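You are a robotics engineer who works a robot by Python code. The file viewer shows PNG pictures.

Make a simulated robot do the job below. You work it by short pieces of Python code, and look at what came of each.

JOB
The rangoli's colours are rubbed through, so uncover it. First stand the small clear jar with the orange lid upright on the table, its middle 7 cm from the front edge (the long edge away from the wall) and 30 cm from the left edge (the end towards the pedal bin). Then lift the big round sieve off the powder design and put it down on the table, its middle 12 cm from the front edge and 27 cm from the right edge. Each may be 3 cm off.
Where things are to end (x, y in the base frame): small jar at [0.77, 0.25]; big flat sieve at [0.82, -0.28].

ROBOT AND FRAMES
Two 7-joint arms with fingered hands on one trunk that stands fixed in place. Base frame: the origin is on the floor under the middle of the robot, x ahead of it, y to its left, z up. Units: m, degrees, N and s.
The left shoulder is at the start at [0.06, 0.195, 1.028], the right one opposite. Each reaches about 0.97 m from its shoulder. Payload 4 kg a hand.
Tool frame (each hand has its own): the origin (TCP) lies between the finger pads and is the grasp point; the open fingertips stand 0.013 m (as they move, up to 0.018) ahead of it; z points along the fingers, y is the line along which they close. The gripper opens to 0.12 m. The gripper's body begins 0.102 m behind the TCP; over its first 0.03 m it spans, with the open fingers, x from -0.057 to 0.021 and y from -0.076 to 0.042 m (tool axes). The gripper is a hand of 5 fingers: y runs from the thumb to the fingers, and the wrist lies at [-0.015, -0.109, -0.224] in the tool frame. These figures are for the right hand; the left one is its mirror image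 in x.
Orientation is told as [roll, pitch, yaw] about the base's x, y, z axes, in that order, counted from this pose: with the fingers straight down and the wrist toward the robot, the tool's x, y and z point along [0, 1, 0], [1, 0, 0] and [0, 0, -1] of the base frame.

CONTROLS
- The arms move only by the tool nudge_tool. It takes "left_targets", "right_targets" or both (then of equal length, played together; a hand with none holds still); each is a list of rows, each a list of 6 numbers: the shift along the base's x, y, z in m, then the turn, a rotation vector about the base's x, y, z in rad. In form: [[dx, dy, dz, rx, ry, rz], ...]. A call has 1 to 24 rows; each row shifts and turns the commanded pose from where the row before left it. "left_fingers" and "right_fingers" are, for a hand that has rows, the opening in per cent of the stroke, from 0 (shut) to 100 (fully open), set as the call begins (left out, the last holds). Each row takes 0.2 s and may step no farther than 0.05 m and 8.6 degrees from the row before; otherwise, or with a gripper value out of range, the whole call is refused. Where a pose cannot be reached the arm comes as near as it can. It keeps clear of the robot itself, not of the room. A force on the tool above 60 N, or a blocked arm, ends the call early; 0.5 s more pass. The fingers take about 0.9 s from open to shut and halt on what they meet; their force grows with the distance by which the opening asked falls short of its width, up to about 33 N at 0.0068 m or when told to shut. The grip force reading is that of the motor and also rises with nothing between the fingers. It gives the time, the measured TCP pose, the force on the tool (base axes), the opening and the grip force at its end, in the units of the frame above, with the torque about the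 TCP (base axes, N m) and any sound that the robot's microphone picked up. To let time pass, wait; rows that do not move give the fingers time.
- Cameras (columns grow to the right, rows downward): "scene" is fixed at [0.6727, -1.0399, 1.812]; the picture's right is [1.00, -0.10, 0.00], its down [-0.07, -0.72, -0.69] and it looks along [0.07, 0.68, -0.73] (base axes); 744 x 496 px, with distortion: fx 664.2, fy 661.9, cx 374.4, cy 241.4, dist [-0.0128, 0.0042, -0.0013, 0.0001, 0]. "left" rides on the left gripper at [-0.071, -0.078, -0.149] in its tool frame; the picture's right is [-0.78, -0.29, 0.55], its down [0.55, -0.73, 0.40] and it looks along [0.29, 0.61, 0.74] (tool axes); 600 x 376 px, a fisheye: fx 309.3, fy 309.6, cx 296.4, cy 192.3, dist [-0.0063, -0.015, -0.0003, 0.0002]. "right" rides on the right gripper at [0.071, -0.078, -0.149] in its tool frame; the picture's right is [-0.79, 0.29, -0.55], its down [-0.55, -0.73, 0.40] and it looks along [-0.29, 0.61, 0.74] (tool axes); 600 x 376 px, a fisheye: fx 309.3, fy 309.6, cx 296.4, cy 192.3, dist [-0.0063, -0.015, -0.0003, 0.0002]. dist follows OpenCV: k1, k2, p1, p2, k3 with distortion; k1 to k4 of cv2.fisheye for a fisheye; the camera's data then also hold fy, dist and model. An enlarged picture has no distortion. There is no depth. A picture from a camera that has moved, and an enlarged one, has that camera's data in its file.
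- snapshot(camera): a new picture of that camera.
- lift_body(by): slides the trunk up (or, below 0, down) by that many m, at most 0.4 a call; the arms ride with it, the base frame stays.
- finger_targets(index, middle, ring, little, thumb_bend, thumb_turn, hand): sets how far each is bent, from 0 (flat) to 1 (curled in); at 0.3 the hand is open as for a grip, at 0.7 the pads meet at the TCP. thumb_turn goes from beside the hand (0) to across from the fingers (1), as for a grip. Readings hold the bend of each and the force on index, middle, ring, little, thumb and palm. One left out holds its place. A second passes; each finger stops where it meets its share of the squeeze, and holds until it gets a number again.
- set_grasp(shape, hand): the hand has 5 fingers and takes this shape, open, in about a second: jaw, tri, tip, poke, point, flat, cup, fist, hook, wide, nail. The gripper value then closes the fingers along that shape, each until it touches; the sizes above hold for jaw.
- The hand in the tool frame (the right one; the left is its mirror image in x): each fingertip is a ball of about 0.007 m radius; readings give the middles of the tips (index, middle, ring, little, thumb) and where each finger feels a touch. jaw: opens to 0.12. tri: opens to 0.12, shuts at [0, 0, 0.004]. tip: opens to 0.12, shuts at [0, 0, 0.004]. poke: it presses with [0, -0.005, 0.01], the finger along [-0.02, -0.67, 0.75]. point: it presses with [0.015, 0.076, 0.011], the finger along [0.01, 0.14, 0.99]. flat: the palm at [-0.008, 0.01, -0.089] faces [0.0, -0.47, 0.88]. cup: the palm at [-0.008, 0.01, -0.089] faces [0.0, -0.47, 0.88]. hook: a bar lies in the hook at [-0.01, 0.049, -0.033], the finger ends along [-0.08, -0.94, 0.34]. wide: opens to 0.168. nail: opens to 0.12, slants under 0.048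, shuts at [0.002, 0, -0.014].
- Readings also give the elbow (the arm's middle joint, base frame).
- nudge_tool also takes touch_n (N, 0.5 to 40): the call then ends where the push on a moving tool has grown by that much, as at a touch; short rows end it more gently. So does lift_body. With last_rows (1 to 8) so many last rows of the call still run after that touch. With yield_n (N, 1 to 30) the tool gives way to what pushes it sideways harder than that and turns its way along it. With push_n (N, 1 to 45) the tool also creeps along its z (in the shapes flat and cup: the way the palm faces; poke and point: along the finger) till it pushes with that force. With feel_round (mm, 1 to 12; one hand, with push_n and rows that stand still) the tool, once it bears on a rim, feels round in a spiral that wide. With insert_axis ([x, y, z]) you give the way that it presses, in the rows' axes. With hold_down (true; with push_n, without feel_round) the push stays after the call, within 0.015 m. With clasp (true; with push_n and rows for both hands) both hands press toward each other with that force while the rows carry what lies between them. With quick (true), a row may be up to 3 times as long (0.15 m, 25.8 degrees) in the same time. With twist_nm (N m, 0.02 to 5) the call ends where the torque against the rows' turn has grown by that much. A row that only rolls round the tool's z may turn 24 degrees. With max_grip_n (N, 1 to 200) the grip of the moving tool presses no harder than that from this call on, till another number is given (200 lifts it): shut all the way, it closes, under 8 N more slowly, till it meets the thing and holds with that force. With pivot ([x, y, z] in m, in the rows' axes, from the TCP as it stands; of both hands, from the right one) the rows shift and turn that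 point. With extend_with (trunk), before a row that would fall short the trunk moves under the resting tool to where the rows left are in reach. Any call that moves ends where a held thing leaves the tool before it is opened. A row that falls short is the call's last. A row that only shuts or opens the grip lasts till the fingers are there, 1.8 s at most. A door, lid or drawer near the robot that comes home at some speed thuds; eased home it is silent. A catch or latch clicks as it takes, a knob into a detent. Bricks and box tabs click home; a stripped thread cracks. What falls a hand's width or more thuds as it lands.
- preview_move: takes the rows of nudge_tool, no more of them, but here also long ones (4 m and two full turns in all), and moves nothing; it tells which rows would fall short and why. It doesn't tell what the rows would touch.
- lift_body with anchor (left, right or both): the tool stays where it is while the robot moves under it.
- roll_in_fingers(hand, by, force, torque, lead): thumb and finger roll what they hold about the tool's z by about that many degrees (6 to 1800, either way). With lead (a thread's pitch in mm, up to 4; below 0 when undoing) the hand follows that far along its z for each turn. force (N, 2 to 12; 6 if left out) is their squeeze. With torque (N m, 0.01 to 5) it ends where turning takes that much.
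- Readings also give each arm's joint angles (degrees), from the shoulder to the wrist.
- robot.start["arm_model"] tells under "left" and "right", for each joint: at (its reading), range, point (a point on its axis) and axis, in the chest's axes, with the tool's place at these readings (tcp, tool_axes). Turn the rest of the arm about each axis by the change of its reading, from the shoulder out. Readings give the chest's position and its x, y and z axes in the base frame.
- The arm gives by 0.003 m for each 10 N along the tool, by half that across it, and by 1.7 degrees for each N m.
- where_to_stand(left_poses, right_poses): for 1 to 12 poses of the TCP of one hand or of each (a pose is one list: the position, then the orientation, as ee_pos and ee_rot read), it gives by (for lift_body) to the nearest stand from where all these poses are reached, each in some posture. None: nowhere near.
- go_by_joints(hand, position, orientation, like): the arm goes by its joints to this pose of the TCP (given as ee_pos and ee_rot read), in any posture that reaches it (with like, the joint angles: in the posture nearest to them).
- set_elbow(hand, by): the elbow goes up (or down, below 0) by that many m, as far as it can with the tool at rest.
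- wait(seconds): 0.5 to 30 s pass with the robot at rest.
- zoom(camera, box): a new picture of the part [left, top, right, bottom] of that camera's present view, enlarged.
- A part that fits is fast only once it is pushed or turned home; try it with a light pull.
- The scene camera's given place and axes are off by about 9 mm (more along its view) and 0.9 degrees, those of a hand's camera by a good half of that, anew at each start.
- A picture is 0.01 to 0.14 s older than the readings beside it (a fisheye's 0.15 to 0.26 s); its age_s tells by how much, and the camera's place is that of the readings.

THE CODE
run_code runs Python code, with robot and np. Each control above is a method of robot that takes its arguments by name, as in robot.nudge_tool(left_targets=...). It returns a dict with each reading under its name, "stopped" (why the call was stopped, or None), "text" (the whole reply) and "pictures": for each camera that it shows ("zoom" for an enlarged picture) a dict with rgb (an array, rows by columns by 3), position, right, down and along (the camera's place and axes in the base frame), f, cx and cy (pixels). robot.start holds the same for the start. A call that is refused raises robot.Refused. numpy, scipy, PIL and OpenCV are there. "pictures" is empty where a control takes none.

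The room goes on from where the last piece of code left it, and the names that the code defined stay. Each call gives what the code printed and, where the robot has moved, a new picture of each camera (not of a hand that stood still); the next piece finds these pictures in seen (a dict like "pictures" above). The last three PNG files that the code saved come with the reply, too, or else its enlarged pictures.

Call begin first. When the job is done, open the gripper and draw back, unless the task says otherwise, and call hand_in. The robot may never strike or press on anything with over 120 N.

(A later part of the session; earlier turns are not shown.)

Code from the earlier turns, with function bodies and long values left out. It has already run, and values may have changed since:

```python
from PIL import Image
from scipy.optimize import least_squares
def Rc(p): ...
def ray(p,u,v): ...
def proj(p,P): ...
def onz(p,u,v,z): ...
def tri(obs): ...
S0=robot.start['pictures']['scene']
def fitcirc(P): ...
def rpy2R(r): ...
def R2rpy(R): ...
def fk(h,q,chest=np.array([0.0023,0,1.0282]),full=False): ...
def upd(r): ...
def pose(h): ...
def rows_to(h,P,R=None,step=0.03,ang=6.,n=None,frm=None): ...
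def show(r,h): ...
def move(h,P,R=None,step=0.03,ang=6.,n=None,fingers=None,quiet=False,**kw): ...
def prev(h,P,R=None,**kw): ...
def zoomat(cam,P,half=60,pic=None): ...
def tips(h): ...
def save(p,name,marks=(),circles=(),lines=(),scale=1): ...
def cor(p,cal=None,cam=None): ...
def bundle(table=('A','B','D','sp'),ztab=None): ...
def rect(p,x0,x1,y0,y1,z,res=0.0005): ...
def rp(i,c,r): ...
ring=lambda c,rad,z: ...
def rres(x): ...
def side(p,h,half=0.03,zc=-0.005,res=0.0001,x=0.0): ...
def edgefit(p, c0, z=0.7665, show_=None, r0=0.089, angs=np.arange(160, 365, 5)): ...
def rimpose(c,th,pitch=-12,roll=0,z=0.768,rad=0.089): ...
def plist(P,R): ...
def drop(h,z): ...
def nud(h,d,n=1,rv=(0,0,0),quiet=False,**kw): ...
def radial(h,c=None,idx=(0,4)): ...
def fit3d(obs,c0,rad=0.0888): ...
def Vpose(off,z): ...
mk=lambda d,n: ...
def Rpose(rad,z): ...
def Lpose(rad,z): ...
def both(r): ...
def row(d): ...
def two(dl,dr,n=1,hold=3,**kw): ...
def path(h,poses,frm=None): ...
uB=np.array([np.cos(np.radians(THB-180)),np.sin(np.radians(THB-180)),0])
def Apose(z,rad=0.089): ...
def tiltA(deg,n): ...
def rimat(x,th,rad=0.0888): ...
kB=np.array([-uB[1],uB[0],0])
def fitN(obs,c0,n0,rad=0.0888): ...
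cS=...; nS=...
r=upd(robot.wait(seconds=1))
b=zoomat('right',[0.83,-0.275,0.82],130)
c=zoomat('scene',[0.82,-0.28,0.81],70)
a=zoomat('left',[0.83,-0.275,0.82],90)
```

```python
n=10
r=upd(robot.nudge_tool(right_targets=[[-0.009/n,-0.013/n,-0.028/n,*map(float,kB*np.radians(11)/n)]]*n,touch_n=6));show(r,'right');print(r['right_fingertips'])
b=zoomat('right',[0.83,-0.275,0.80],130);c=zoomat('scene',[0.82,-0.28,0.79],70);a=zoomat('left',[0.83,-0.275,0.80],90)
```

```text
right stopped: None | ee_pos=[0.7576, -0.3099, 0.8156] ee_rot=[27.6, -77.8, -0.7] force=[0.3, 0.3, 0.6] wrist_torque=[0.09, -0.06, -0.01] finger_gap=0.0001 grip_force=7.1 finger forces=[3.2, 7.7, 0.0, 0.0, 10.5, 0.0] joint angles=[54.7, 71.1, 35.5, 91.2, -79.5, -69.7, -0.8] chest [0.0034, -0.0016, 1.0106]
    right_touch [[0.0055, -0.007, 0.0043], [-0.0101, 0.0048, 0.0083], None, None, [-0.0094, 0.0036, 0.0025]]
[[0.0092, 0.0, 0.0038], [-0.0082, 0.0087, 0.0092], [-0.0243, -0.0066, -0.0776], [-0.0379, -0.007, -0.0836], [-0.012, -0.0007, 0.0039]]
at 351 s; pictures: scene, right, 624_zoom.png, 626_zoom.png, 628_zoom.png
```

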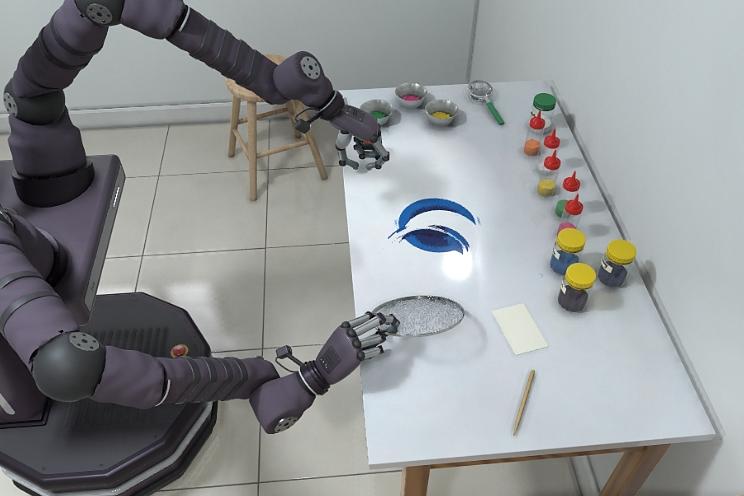

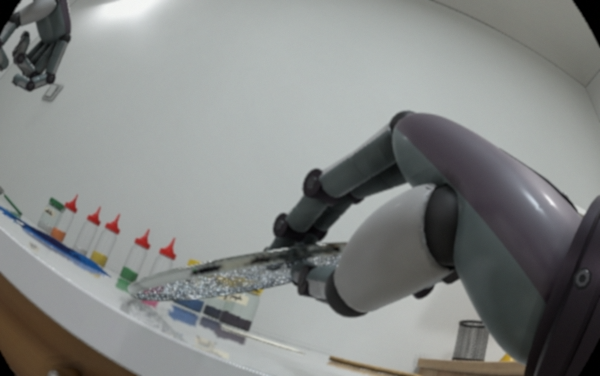

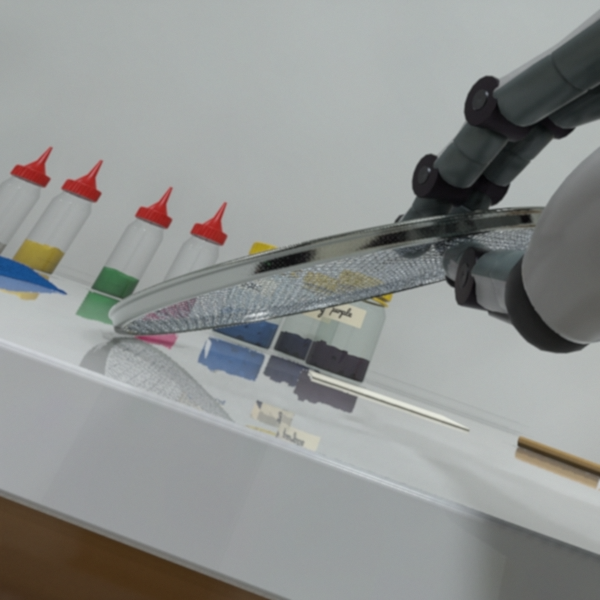

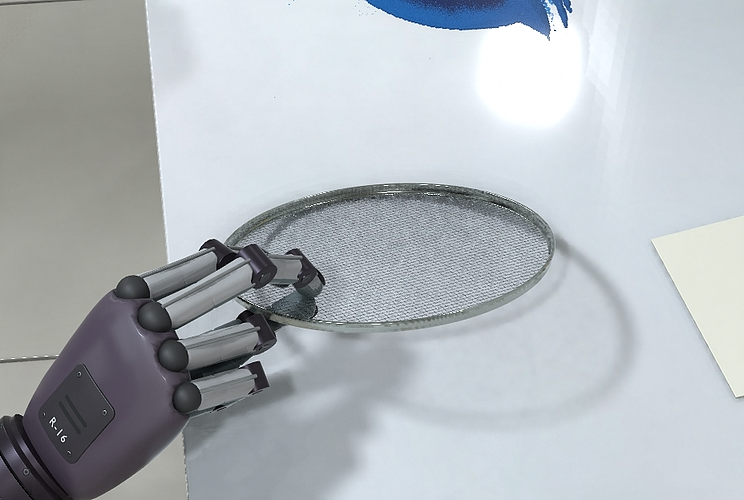

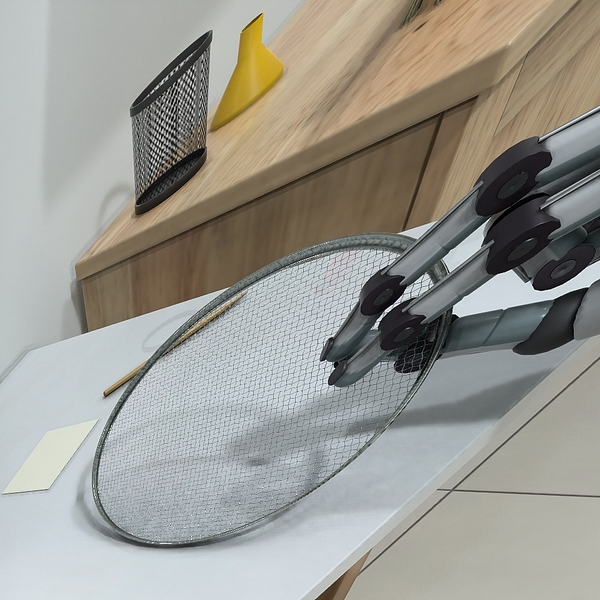

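```python
r=upd(robot.nudge_tool(right_targets=[[0]*6]*3,right_fingers=0,max_grip_n=3))
r=move('right',[0.754,-0.314,0.786],[0,-60,25],n=12,touch_n=4);print(r['right_fingertips'],tips('right')[[0,1,4]])
c=zoomat('scene',[0.82,-0.28,0.77],70);a=zoomat('left',[0.82,-0.28,0.78],90);b=zoomat('right',[0.80,-0.29,0.78],130)
for p in (c,a): print(edgefit(cor(p),[0.82,-0.28],z=0.772,angs=np.r_[0:150:5,280:360:5]))
```

```text
right stopped: None | ee_pos=[0.7526, -0.3144, 0.7878] ee_rot=[1.0, -60.9, 24.4] force=[0.0, 0.4, 1.4] wrist_torque=[0.18, -0.26, 0.06] finger_gap=0.0001 grip_force=3.6 finger forces=[8.7, 4.7, 0.1, 0.1, 11.4, 0.0] joint angles=[52.5, 61.3, 31.8, 97.8, -72.8, -54.5, -4.9] chest [0.0032, -0.0015, 1.0106]
    right_touch [[0.0096, -0.0003, 0.0078], [-0.0098, 0.0034, 0.0113], None, None, [-0.0015, -0.013, -0.0215]]
[[0.0108, 0.0045, 0.0074], [-0.008, 0.0068, 0.0068], [-0.0236, -0.0087, -0.0734], [-0.0379, -0.0087, -0.0788], [-0.0045, -0.0069, 0.0041]] [[ 0.7558 -0.3009  0.7882]
 [ 0.7644 -0.3177  0.7904]
 [ 0.7547 -0.3183  0.7797]]
(array([ 0.8186, -0.2815]), np.float64(0.08484925926120451), np.float64(0.0012527928687146492))
(array([ 0.819 , -0.2826]), np.float64(0.08518732636804395), np.float64(0.0027010426523772523))
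at 355 s; pictures: scene, right, 633_zoom.png, 635_zoom.png, 637_zoom.png
```

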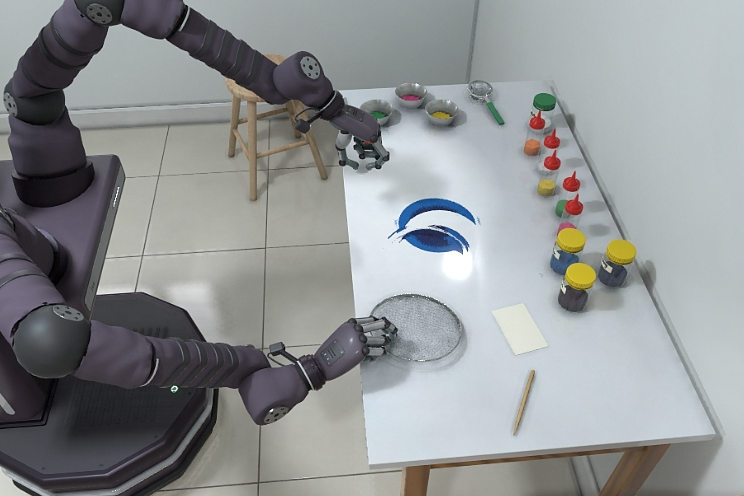

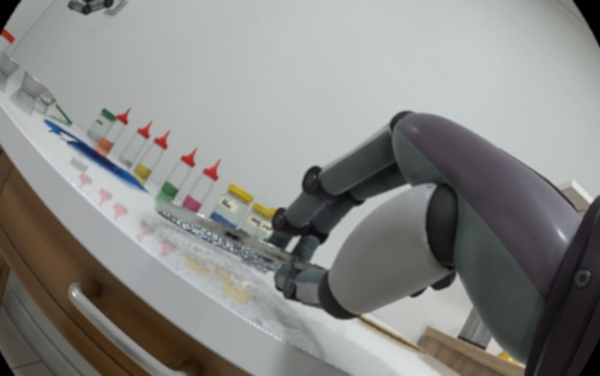

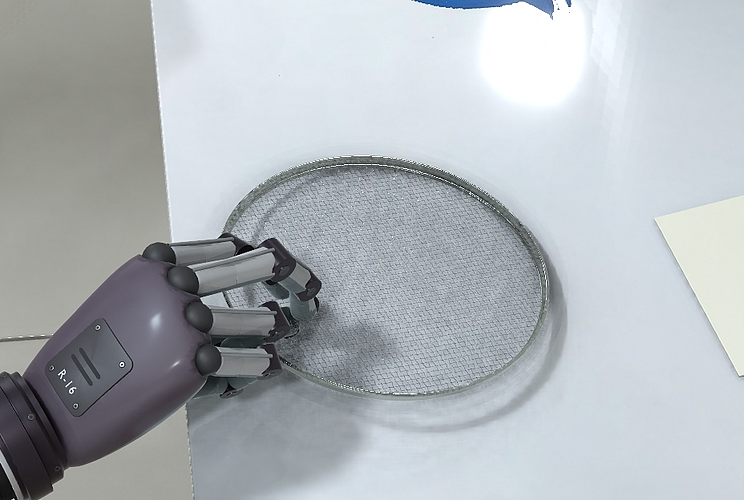

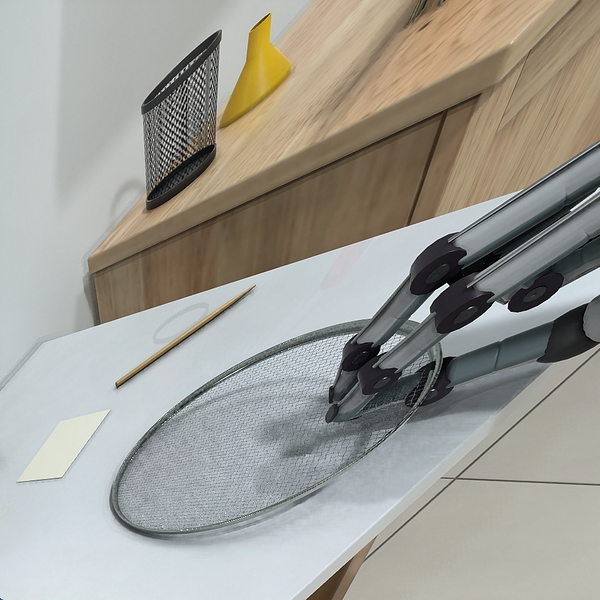

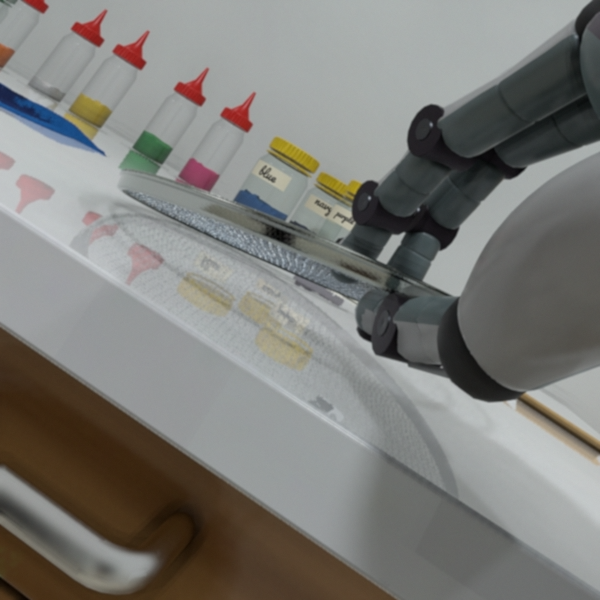

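```python
r=nud('right',uB*0.002+[0,0,0.001],n=3,right_fingers=8);print(tips('right')[4])
r=nud('right',uB*0.003,n=3,right_fingers=17);print(tips('right')[4])
for op in (25,34):
    r=nud('right',uB*0.002+[0,0,0.005],n=2,quiet=True)
    r=nud('right',[0,0,0],n=2,right_fingers=op);print(tips('right')[4])
c=zoomat('scene',[0.82,-0.28,0.77],70);a=zoomat('left',[0.78,-0.30,0.78],50);b=zoomat('right',[0.78,-0.30,0.775],110)
for p in (c,): print(edgefit(cor(p),[0.82,-0.28],z=0.772,angs=np.r_[0:150:5,280:360:5]))
```

```text
right stopped: None | ee_pos=[0.7552, -0.3126, 0.7874] ee_rot=[0.6, -60.3, 24.8] force=[-0.4, 0.4, -0.5] wrist_torque=[-0.01, 0.01, -0.03] finger_gap=0.0104 grip_force=0.0 finger forces=[0.0, 0.0, 0.0, 0.0, 0.2, 0.0] joint angles=[52.2, 61.1, 31.9, 97.8, -72.3, -53.9, -5.2] chest [0.0034, -0.0016, 1.0106]
[ 0.752  -0.3143  0.7744]
right stopped: None | ee_pos=[0.7585, -0.3104, 0.7871] ee_rot=[0.6, -60.3, 24.8] force=[0.1, 0.4, 0.0] wrist_torque=[0.04, 0.02, 0.0] finger_gap=0.0191 grip_force=0.1 finger forces=[0.0, 0.1, 0.1, 0.0, 0.2, 0.1] joint angles=[51.8, 61.4, 31.9, 97.2, -72.2, -53.7, -5.1] chest [0.0034, -0.0016, 1.0106]
[ 0.7526 -0.3126  0.7681]
right stopped: None | ee_pos=[0.7593, -0.3115, 0.7915] ee_rot=[0.6, -60.3, 24.6] force=[0.0, -0.6, 0.2] wrist_torque=[0.01, 0.03, 0.0] finger_gap=0.0282 grip_force=0.0 finger forces=[0.0, 0.1, 0.0, 0.1, 0.2, 0.0] joint angles=[51.7, 60.9, 32.1, 97.3, -71.9, -53.4, -5.0] chest [0.0034, -0.0016, 1.0106]
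[ 0.7516 -0.3162  0.7684]
right stopped: None | ee_pos=[0.7624, -0.3121, 0.7965] ee_rot=[0.6, -60.3, 24.8] force=[0.1, 0.4, -0.2] wrist_torque=[0.03, 0.01, -0.04] finger_gap=0.04 grip_force=0.1 finger forces=[0.1, 0.1, 0.0, 0.0, 0.3, 0.1] joint angles=[51.5, 60.5, 32.3, 97.3, -71.6, -53.1, -4.7] chest [0.0034, -0.0016, 1.0106]
[ 0.7522 -0.3165  0.7698]
(array([ 0.817 , -0.2855]), np.float64(0.08776520029666295), np.float64(0.0013721793593552709))
at 361 s; pictures: scene, right, 646_zoom.png, 648_zoom.png, 650_zoom.png
```

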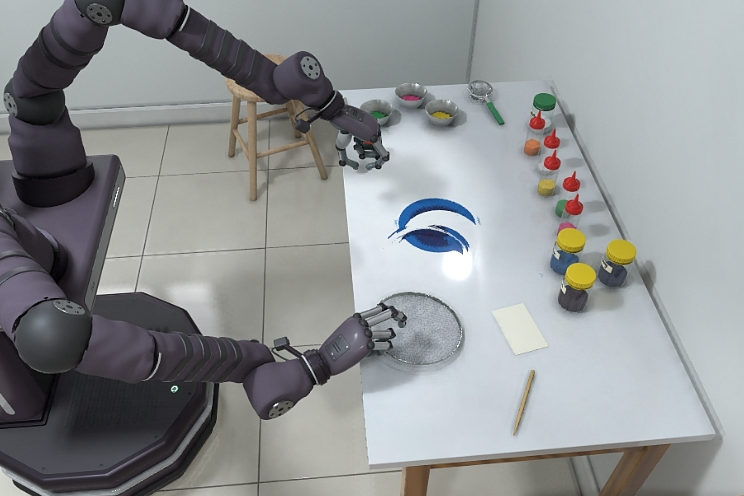

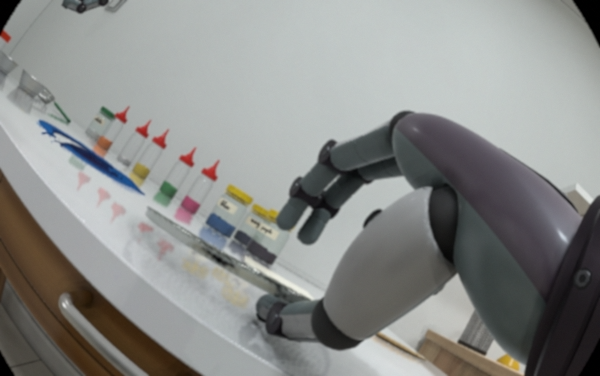

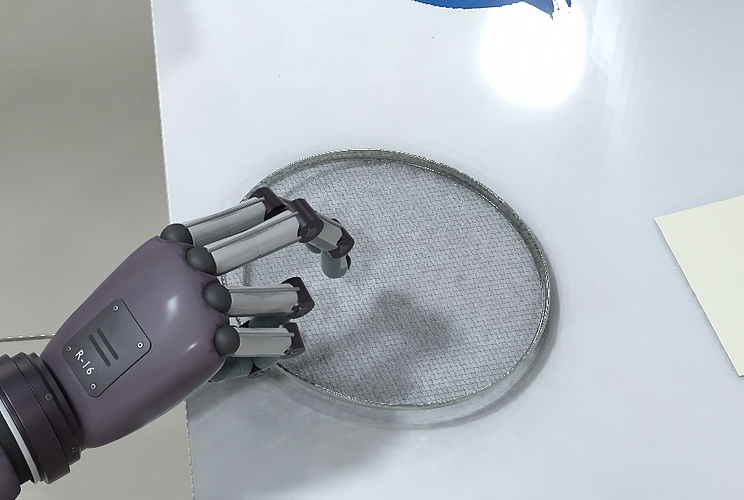

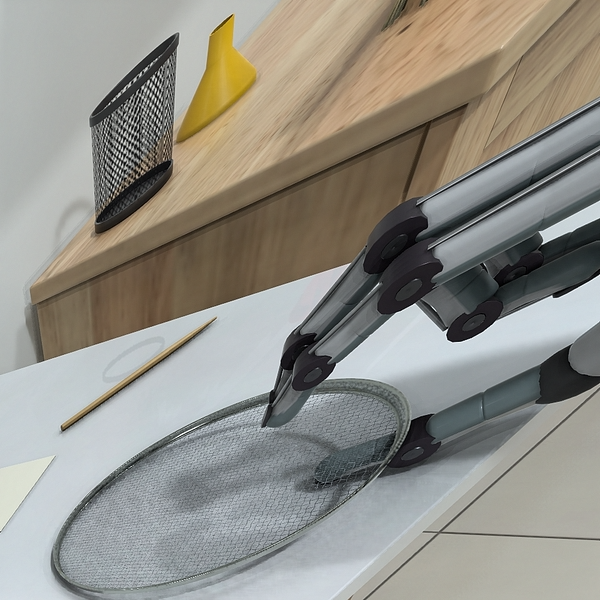

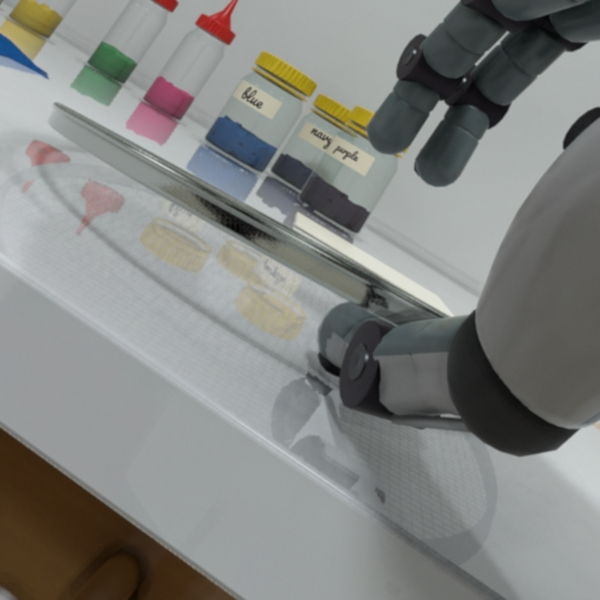

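```python
piv=tips('right')[4]-pose('right')[0];n=10
r=upd(robot.nudge_tool(right_targets=[[*map(float,(-uB*0.010+[0,0,0.001])/n),*map(float,kB*np.radians(22)/n)]]*n,pivot=[float(v) for v in piv],touch_n=3));show(r,'right');print(tips('right')[[0,1,4]])
c=zoomat('scene',[0.82,-0.28,0.77],70);a=zoomat('left',[0.78,-0.30,0.78],50)
print(edgefit(cor(c),[0.818,-0.283],z=0.772,angs=np.r_[0:150:5,280:360:5]))
```

```text
right stopped: None | ee_pos=[0.7606, -0.3102, 0.7913] ee_rot=[0.3, -38.5, 25.2] force=[-0.8, 0.5, -0.6] wrist_torque=[-0.01, 0.0, 0.04] finger_gap=0.0401 grip_force=0.0 finger forces=[0.1, 0.0, 0.1, 0.0, 0.2, 0.0] joint angles=[44.2, 49.8, 29.3, 99.3, -64.0, -29.9, 0.2] chest [0.0035, -0.0014, 1.0106]
[[ 0.7792 -0.2919  0.8053]
 [ 0.7865 -0.3078  0.8043]
 [ 0.7422 -0.3186  0.7706]]
(array([ 0.8154, -0.2864]), np.float64(0.08679000499029615), np.float64(0.0023228272327551246))
at 364 s; pictures: scene, right, 654_zoom.png, 656_zoom.png
```

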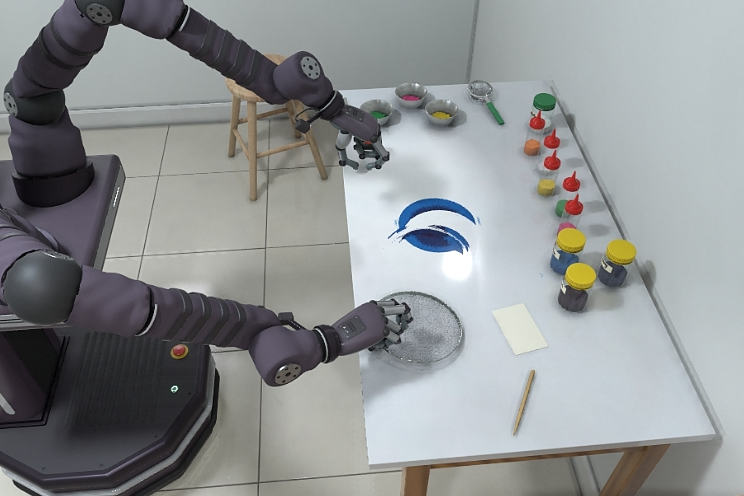

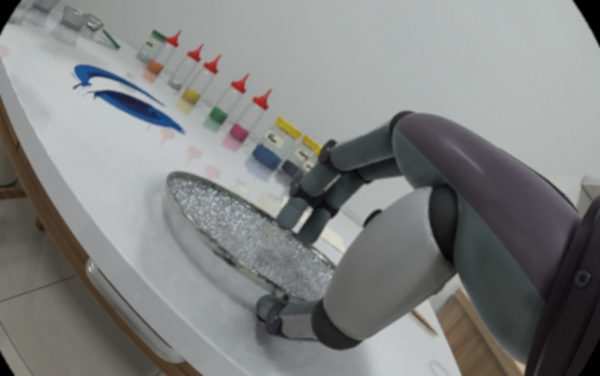

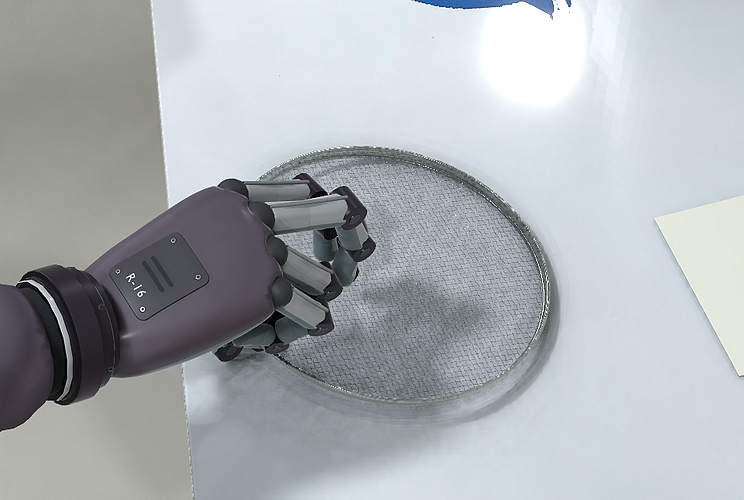

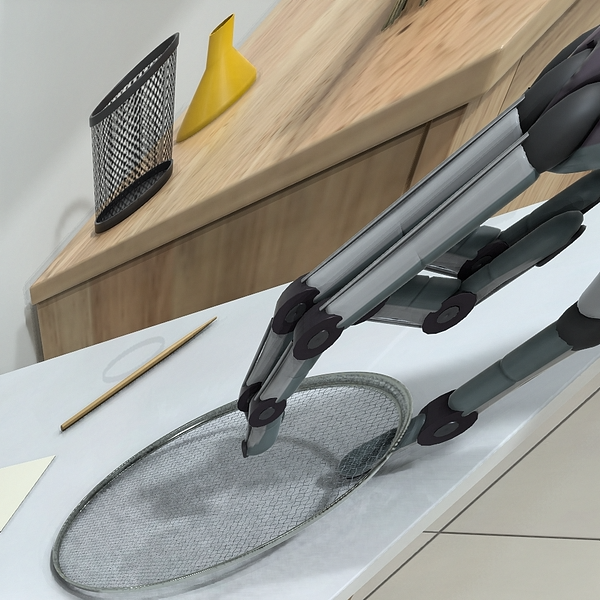

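```python
piv=tips('right')[4]-pose('right')[0];n=14
r=upd(robot.nudge_tool(right_targets=[[*map(float,(-uB*0.022)/n),*map(float,kB*np.radians(6)/n)]]*n,pivot=[float(v) for v in piv],touch_n=3));show(r,'right');print(tips('right')[[0,1,4]])
print([l for l in r['text'].splitlines() if 'sound' in l or 'hear' in l])
c=zoomat('scene',[0.82,-0.28,0.77],70);a=zoomat('left',[0.78,-0.30,0.78],50)
print(edgefit(cor(c),[0.815,-0.283],z=0.7645,angs=np.r_[0:130:5,280:360:5]))
```

```text
right stopped: None | ee_pos=[0.7431, -0.3187, 0.7895] ee_rot=[0.4, -32.2, 25.0] force=[-0.9, -0.5, 0.4] wrist_torque=[0.05, -0.01, -0.01] finger_gap=0.04 grip_force=0.1 finger forces=[0.0, 0.0, 0.0, 0.0, 0.0, 0.0] joint angles=[43.9, 46.4, 28.4, 101.3, -65.0, -24.2, 3.3] chest [0.0034, -0.0015, 1.0106]
[[ 0.763  -0.2999  0.8007]
 [ 0.7702 -0.3159  0.7997]
 [ 0.7227 -0.3279  0.7712]]
[]
(array([ 0.8178, -0.2861]), np.float64(0.0880802385438914), np.float64(0.00047561606428738704))
at 367 s; pictures: scene, right, 660_zoom.png, 662_zoom.png
```

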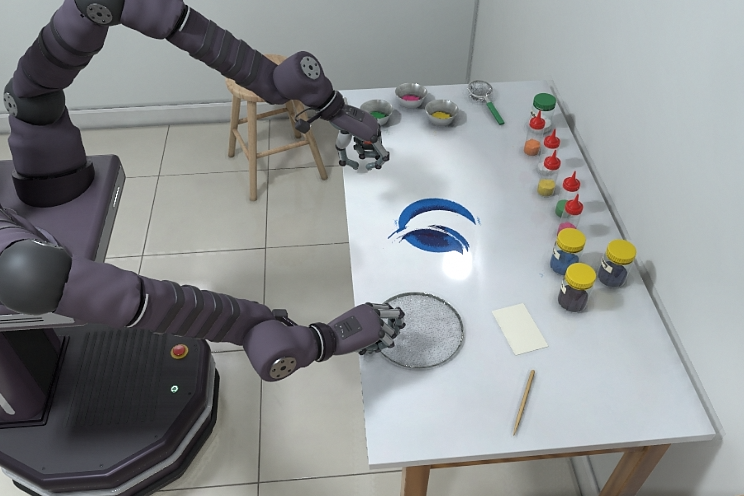

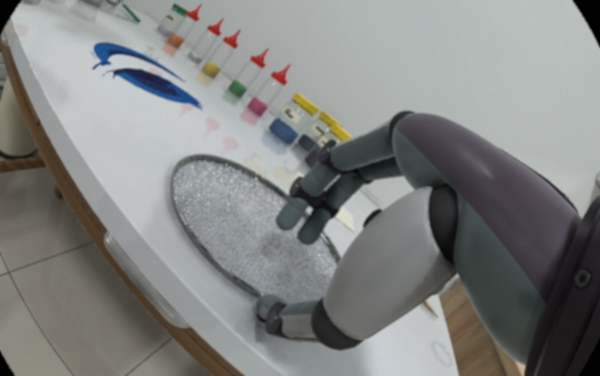

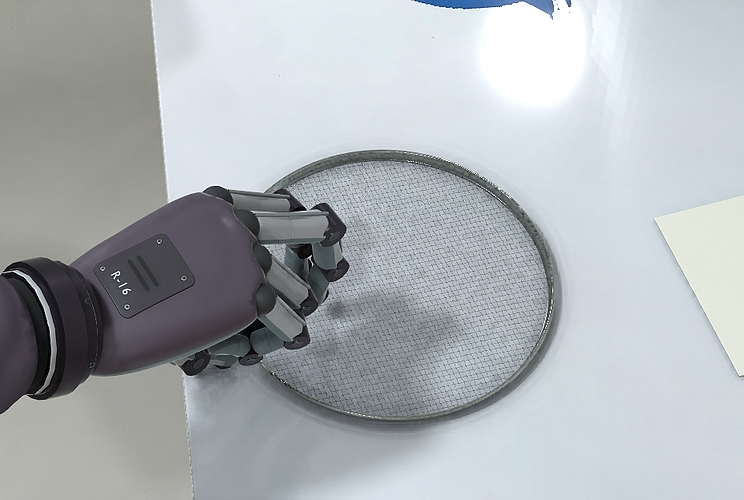

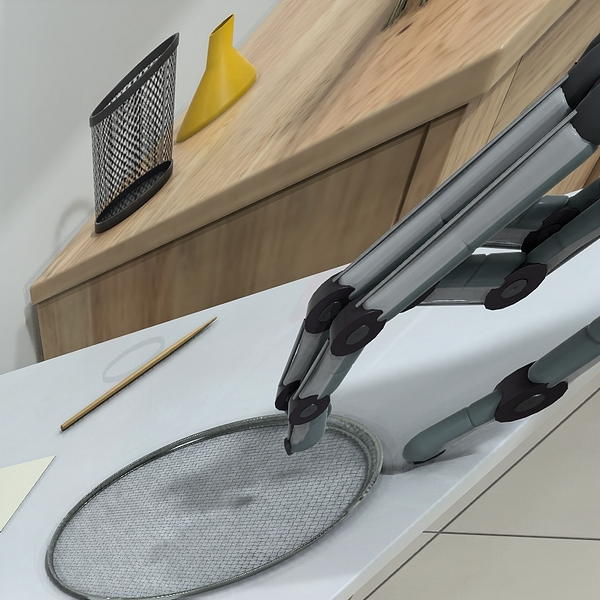

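```python
r=nud('right',-uB*0.01+[0,0,0.05],n=5,quiet=True)
r=move('right',[0.60,-0.36,0.95],[0,-15,15],step=0.02,ang=4)
r=move('left',[0.60,0.12,0.97],[0,-5,-10],step=0.02,ang=4)
r=upd(robot.set_grasp(shape='jaw',hand='left'));r=upd(robot.set_grasp(shape='jaw',hand='right'))
r=upd(robot.nudge_tool(left_targets=[[0]*6]*4,right_targets=[[0]*6]*4,left_fingers=100,right_fingers=100,max_grip_n=200))
r=upd(robot.wait(seconds=2));print(r['left_finger_gap'],r['right_finger_gap'])
cs=zoomat('scene',[0.82,-0.28,0.765],70);cr=zoomat('right',[0.82,-0.28,0.765],80);cj=zoomat('scene',[0.77,0.25,0.80],35);cd=zoomat('scene',[0.90,0.0,0.765],60)
for p in (cs,cr): print('sieve',edgefit(cor(p),[0.818,-0.285],z=0.7645,angs=np.r_[0:360:6]))
im=cj['rgb'].astype(int);m=(im[...,0]>190)&(im[...,1]<120)&(im[...,2]<90);vv,uu=np.nonzero(m)
print('jar lid',onz(cor(cj),uu.mean(),vv.mean(),0.8195))
now=robot.snapshot(camera='scene')['pictures']['scene']
Image.fromarray(np.hstack([S0['rgb'][60:480,320:744],now['rgb'][60:480,320:744]])).resize((1272,630)).save('a.png')
Image.fromarray(cd['rgb']).save('b.png');save(cor(cs),'c.png',lines=[ring([0.82,-0.28],0.0888,0.767)])
```

```text
right stopped: None | ee_pos=[0.5983, -0.3609, 0.9523] ee_rot=[-0.4, -14.8, 14.9] force=[-0.2, -0.5, -0.3] wrist_torque=[0.02, 0.0, 0.0] finger_gap=0.04 grip_force=0.0 finger forces=[0.1, 0.0, 0.1, 0.1, 0.0, 0.1] joint angles=[58.2, 8.5, 35.2, 122.4, -106.6, -13.4, 62.8] chest [0.0011, -0.0005, 1.012]
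left stopped: None | ee_pos=[0.5997, 0.118, 0.9715] ee_rot=[-0.1, -5.0, -10.0] force=[0.1, 0.5, -0.6] wrist_torque=[0.03, -0.01, 0.0] finger_gap=0.0142 grip_force=0.0 finger forces=[0.0, 0.0, 0.0, 0.0, 0.0, 0.0] joint angles=[-71.6, 27.1, -74.6, 124.0, -114.8, -13.3, 111.2] chest [0.0005, -0.0015, 1.011]
0.1168 0.1195
sieve (array([ 0.8182, -0.286 ]), np.float64(0.08787053930482466), np.float64(0.0004820362824711933))
sieve (array([ 0.8138, -0.2843]), np.float64(0.08699051580683431), np.float64(0.0007741758284019667))
jar lid [0.7716 0.2546 0.8195]
at 378 s; pictures: scene, right, left, a.png, b.png, c.png
```

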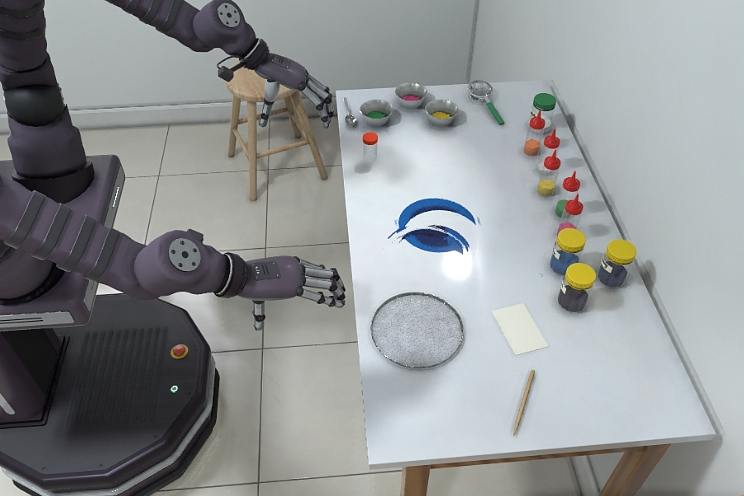

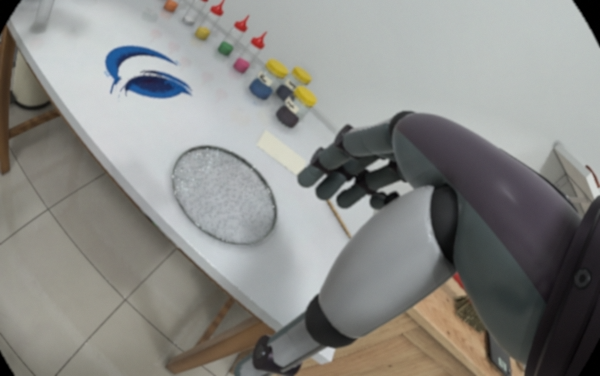

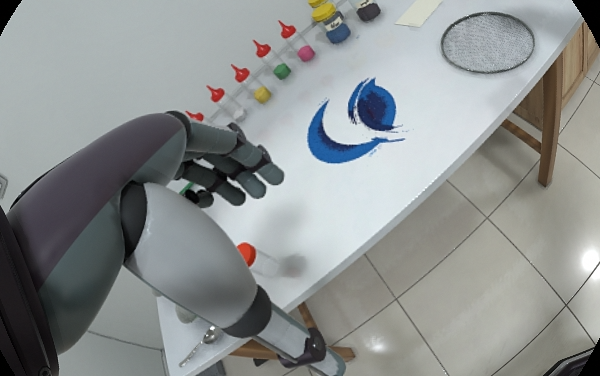

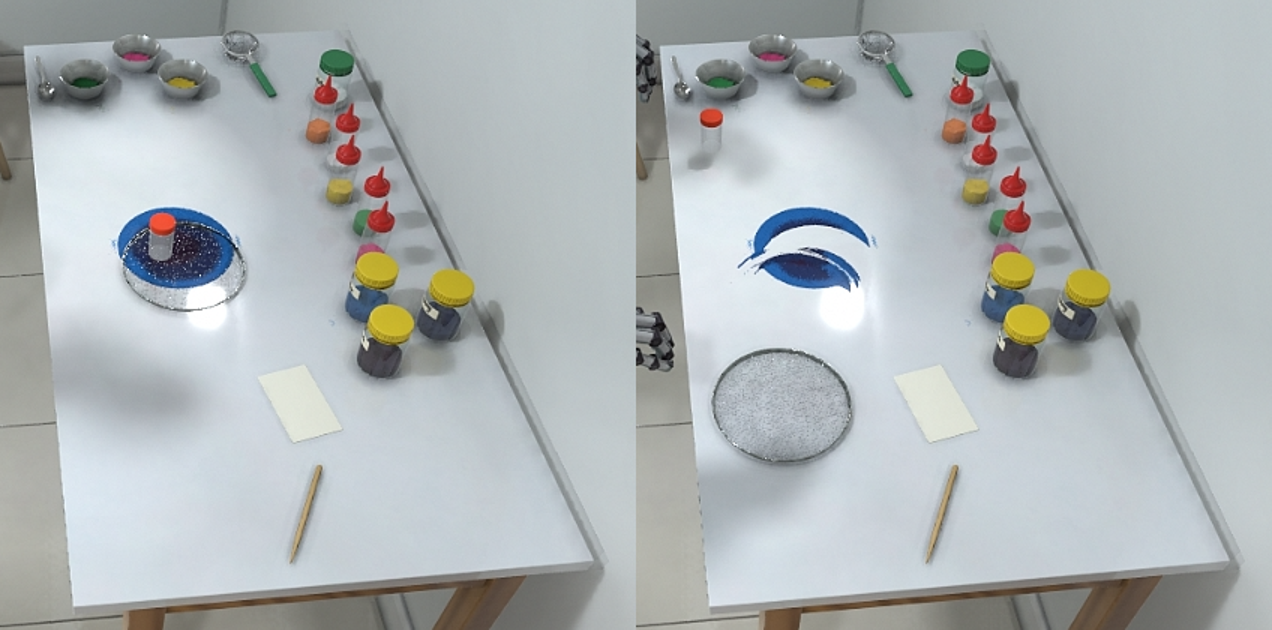

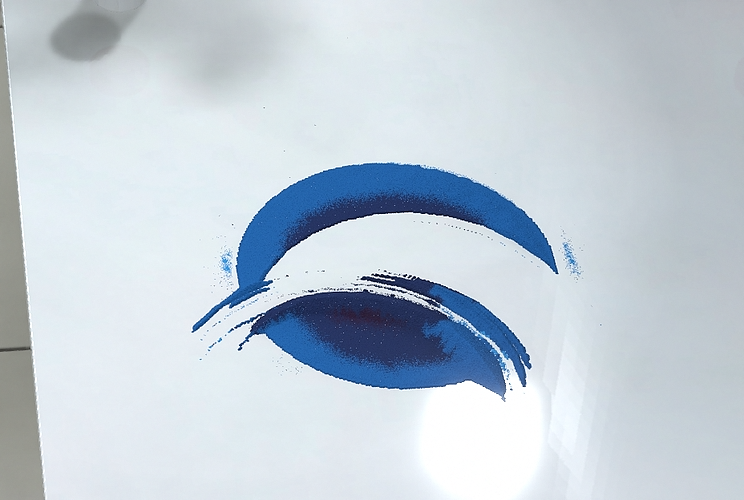

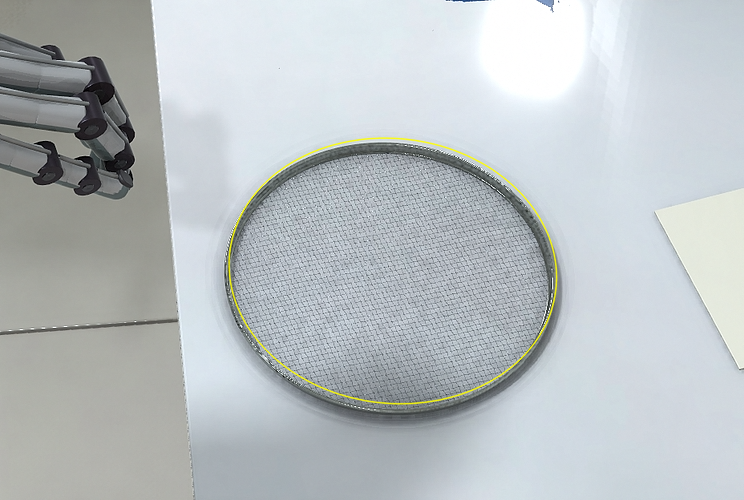

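Request:
hand_in()

```text
Handed in.
```

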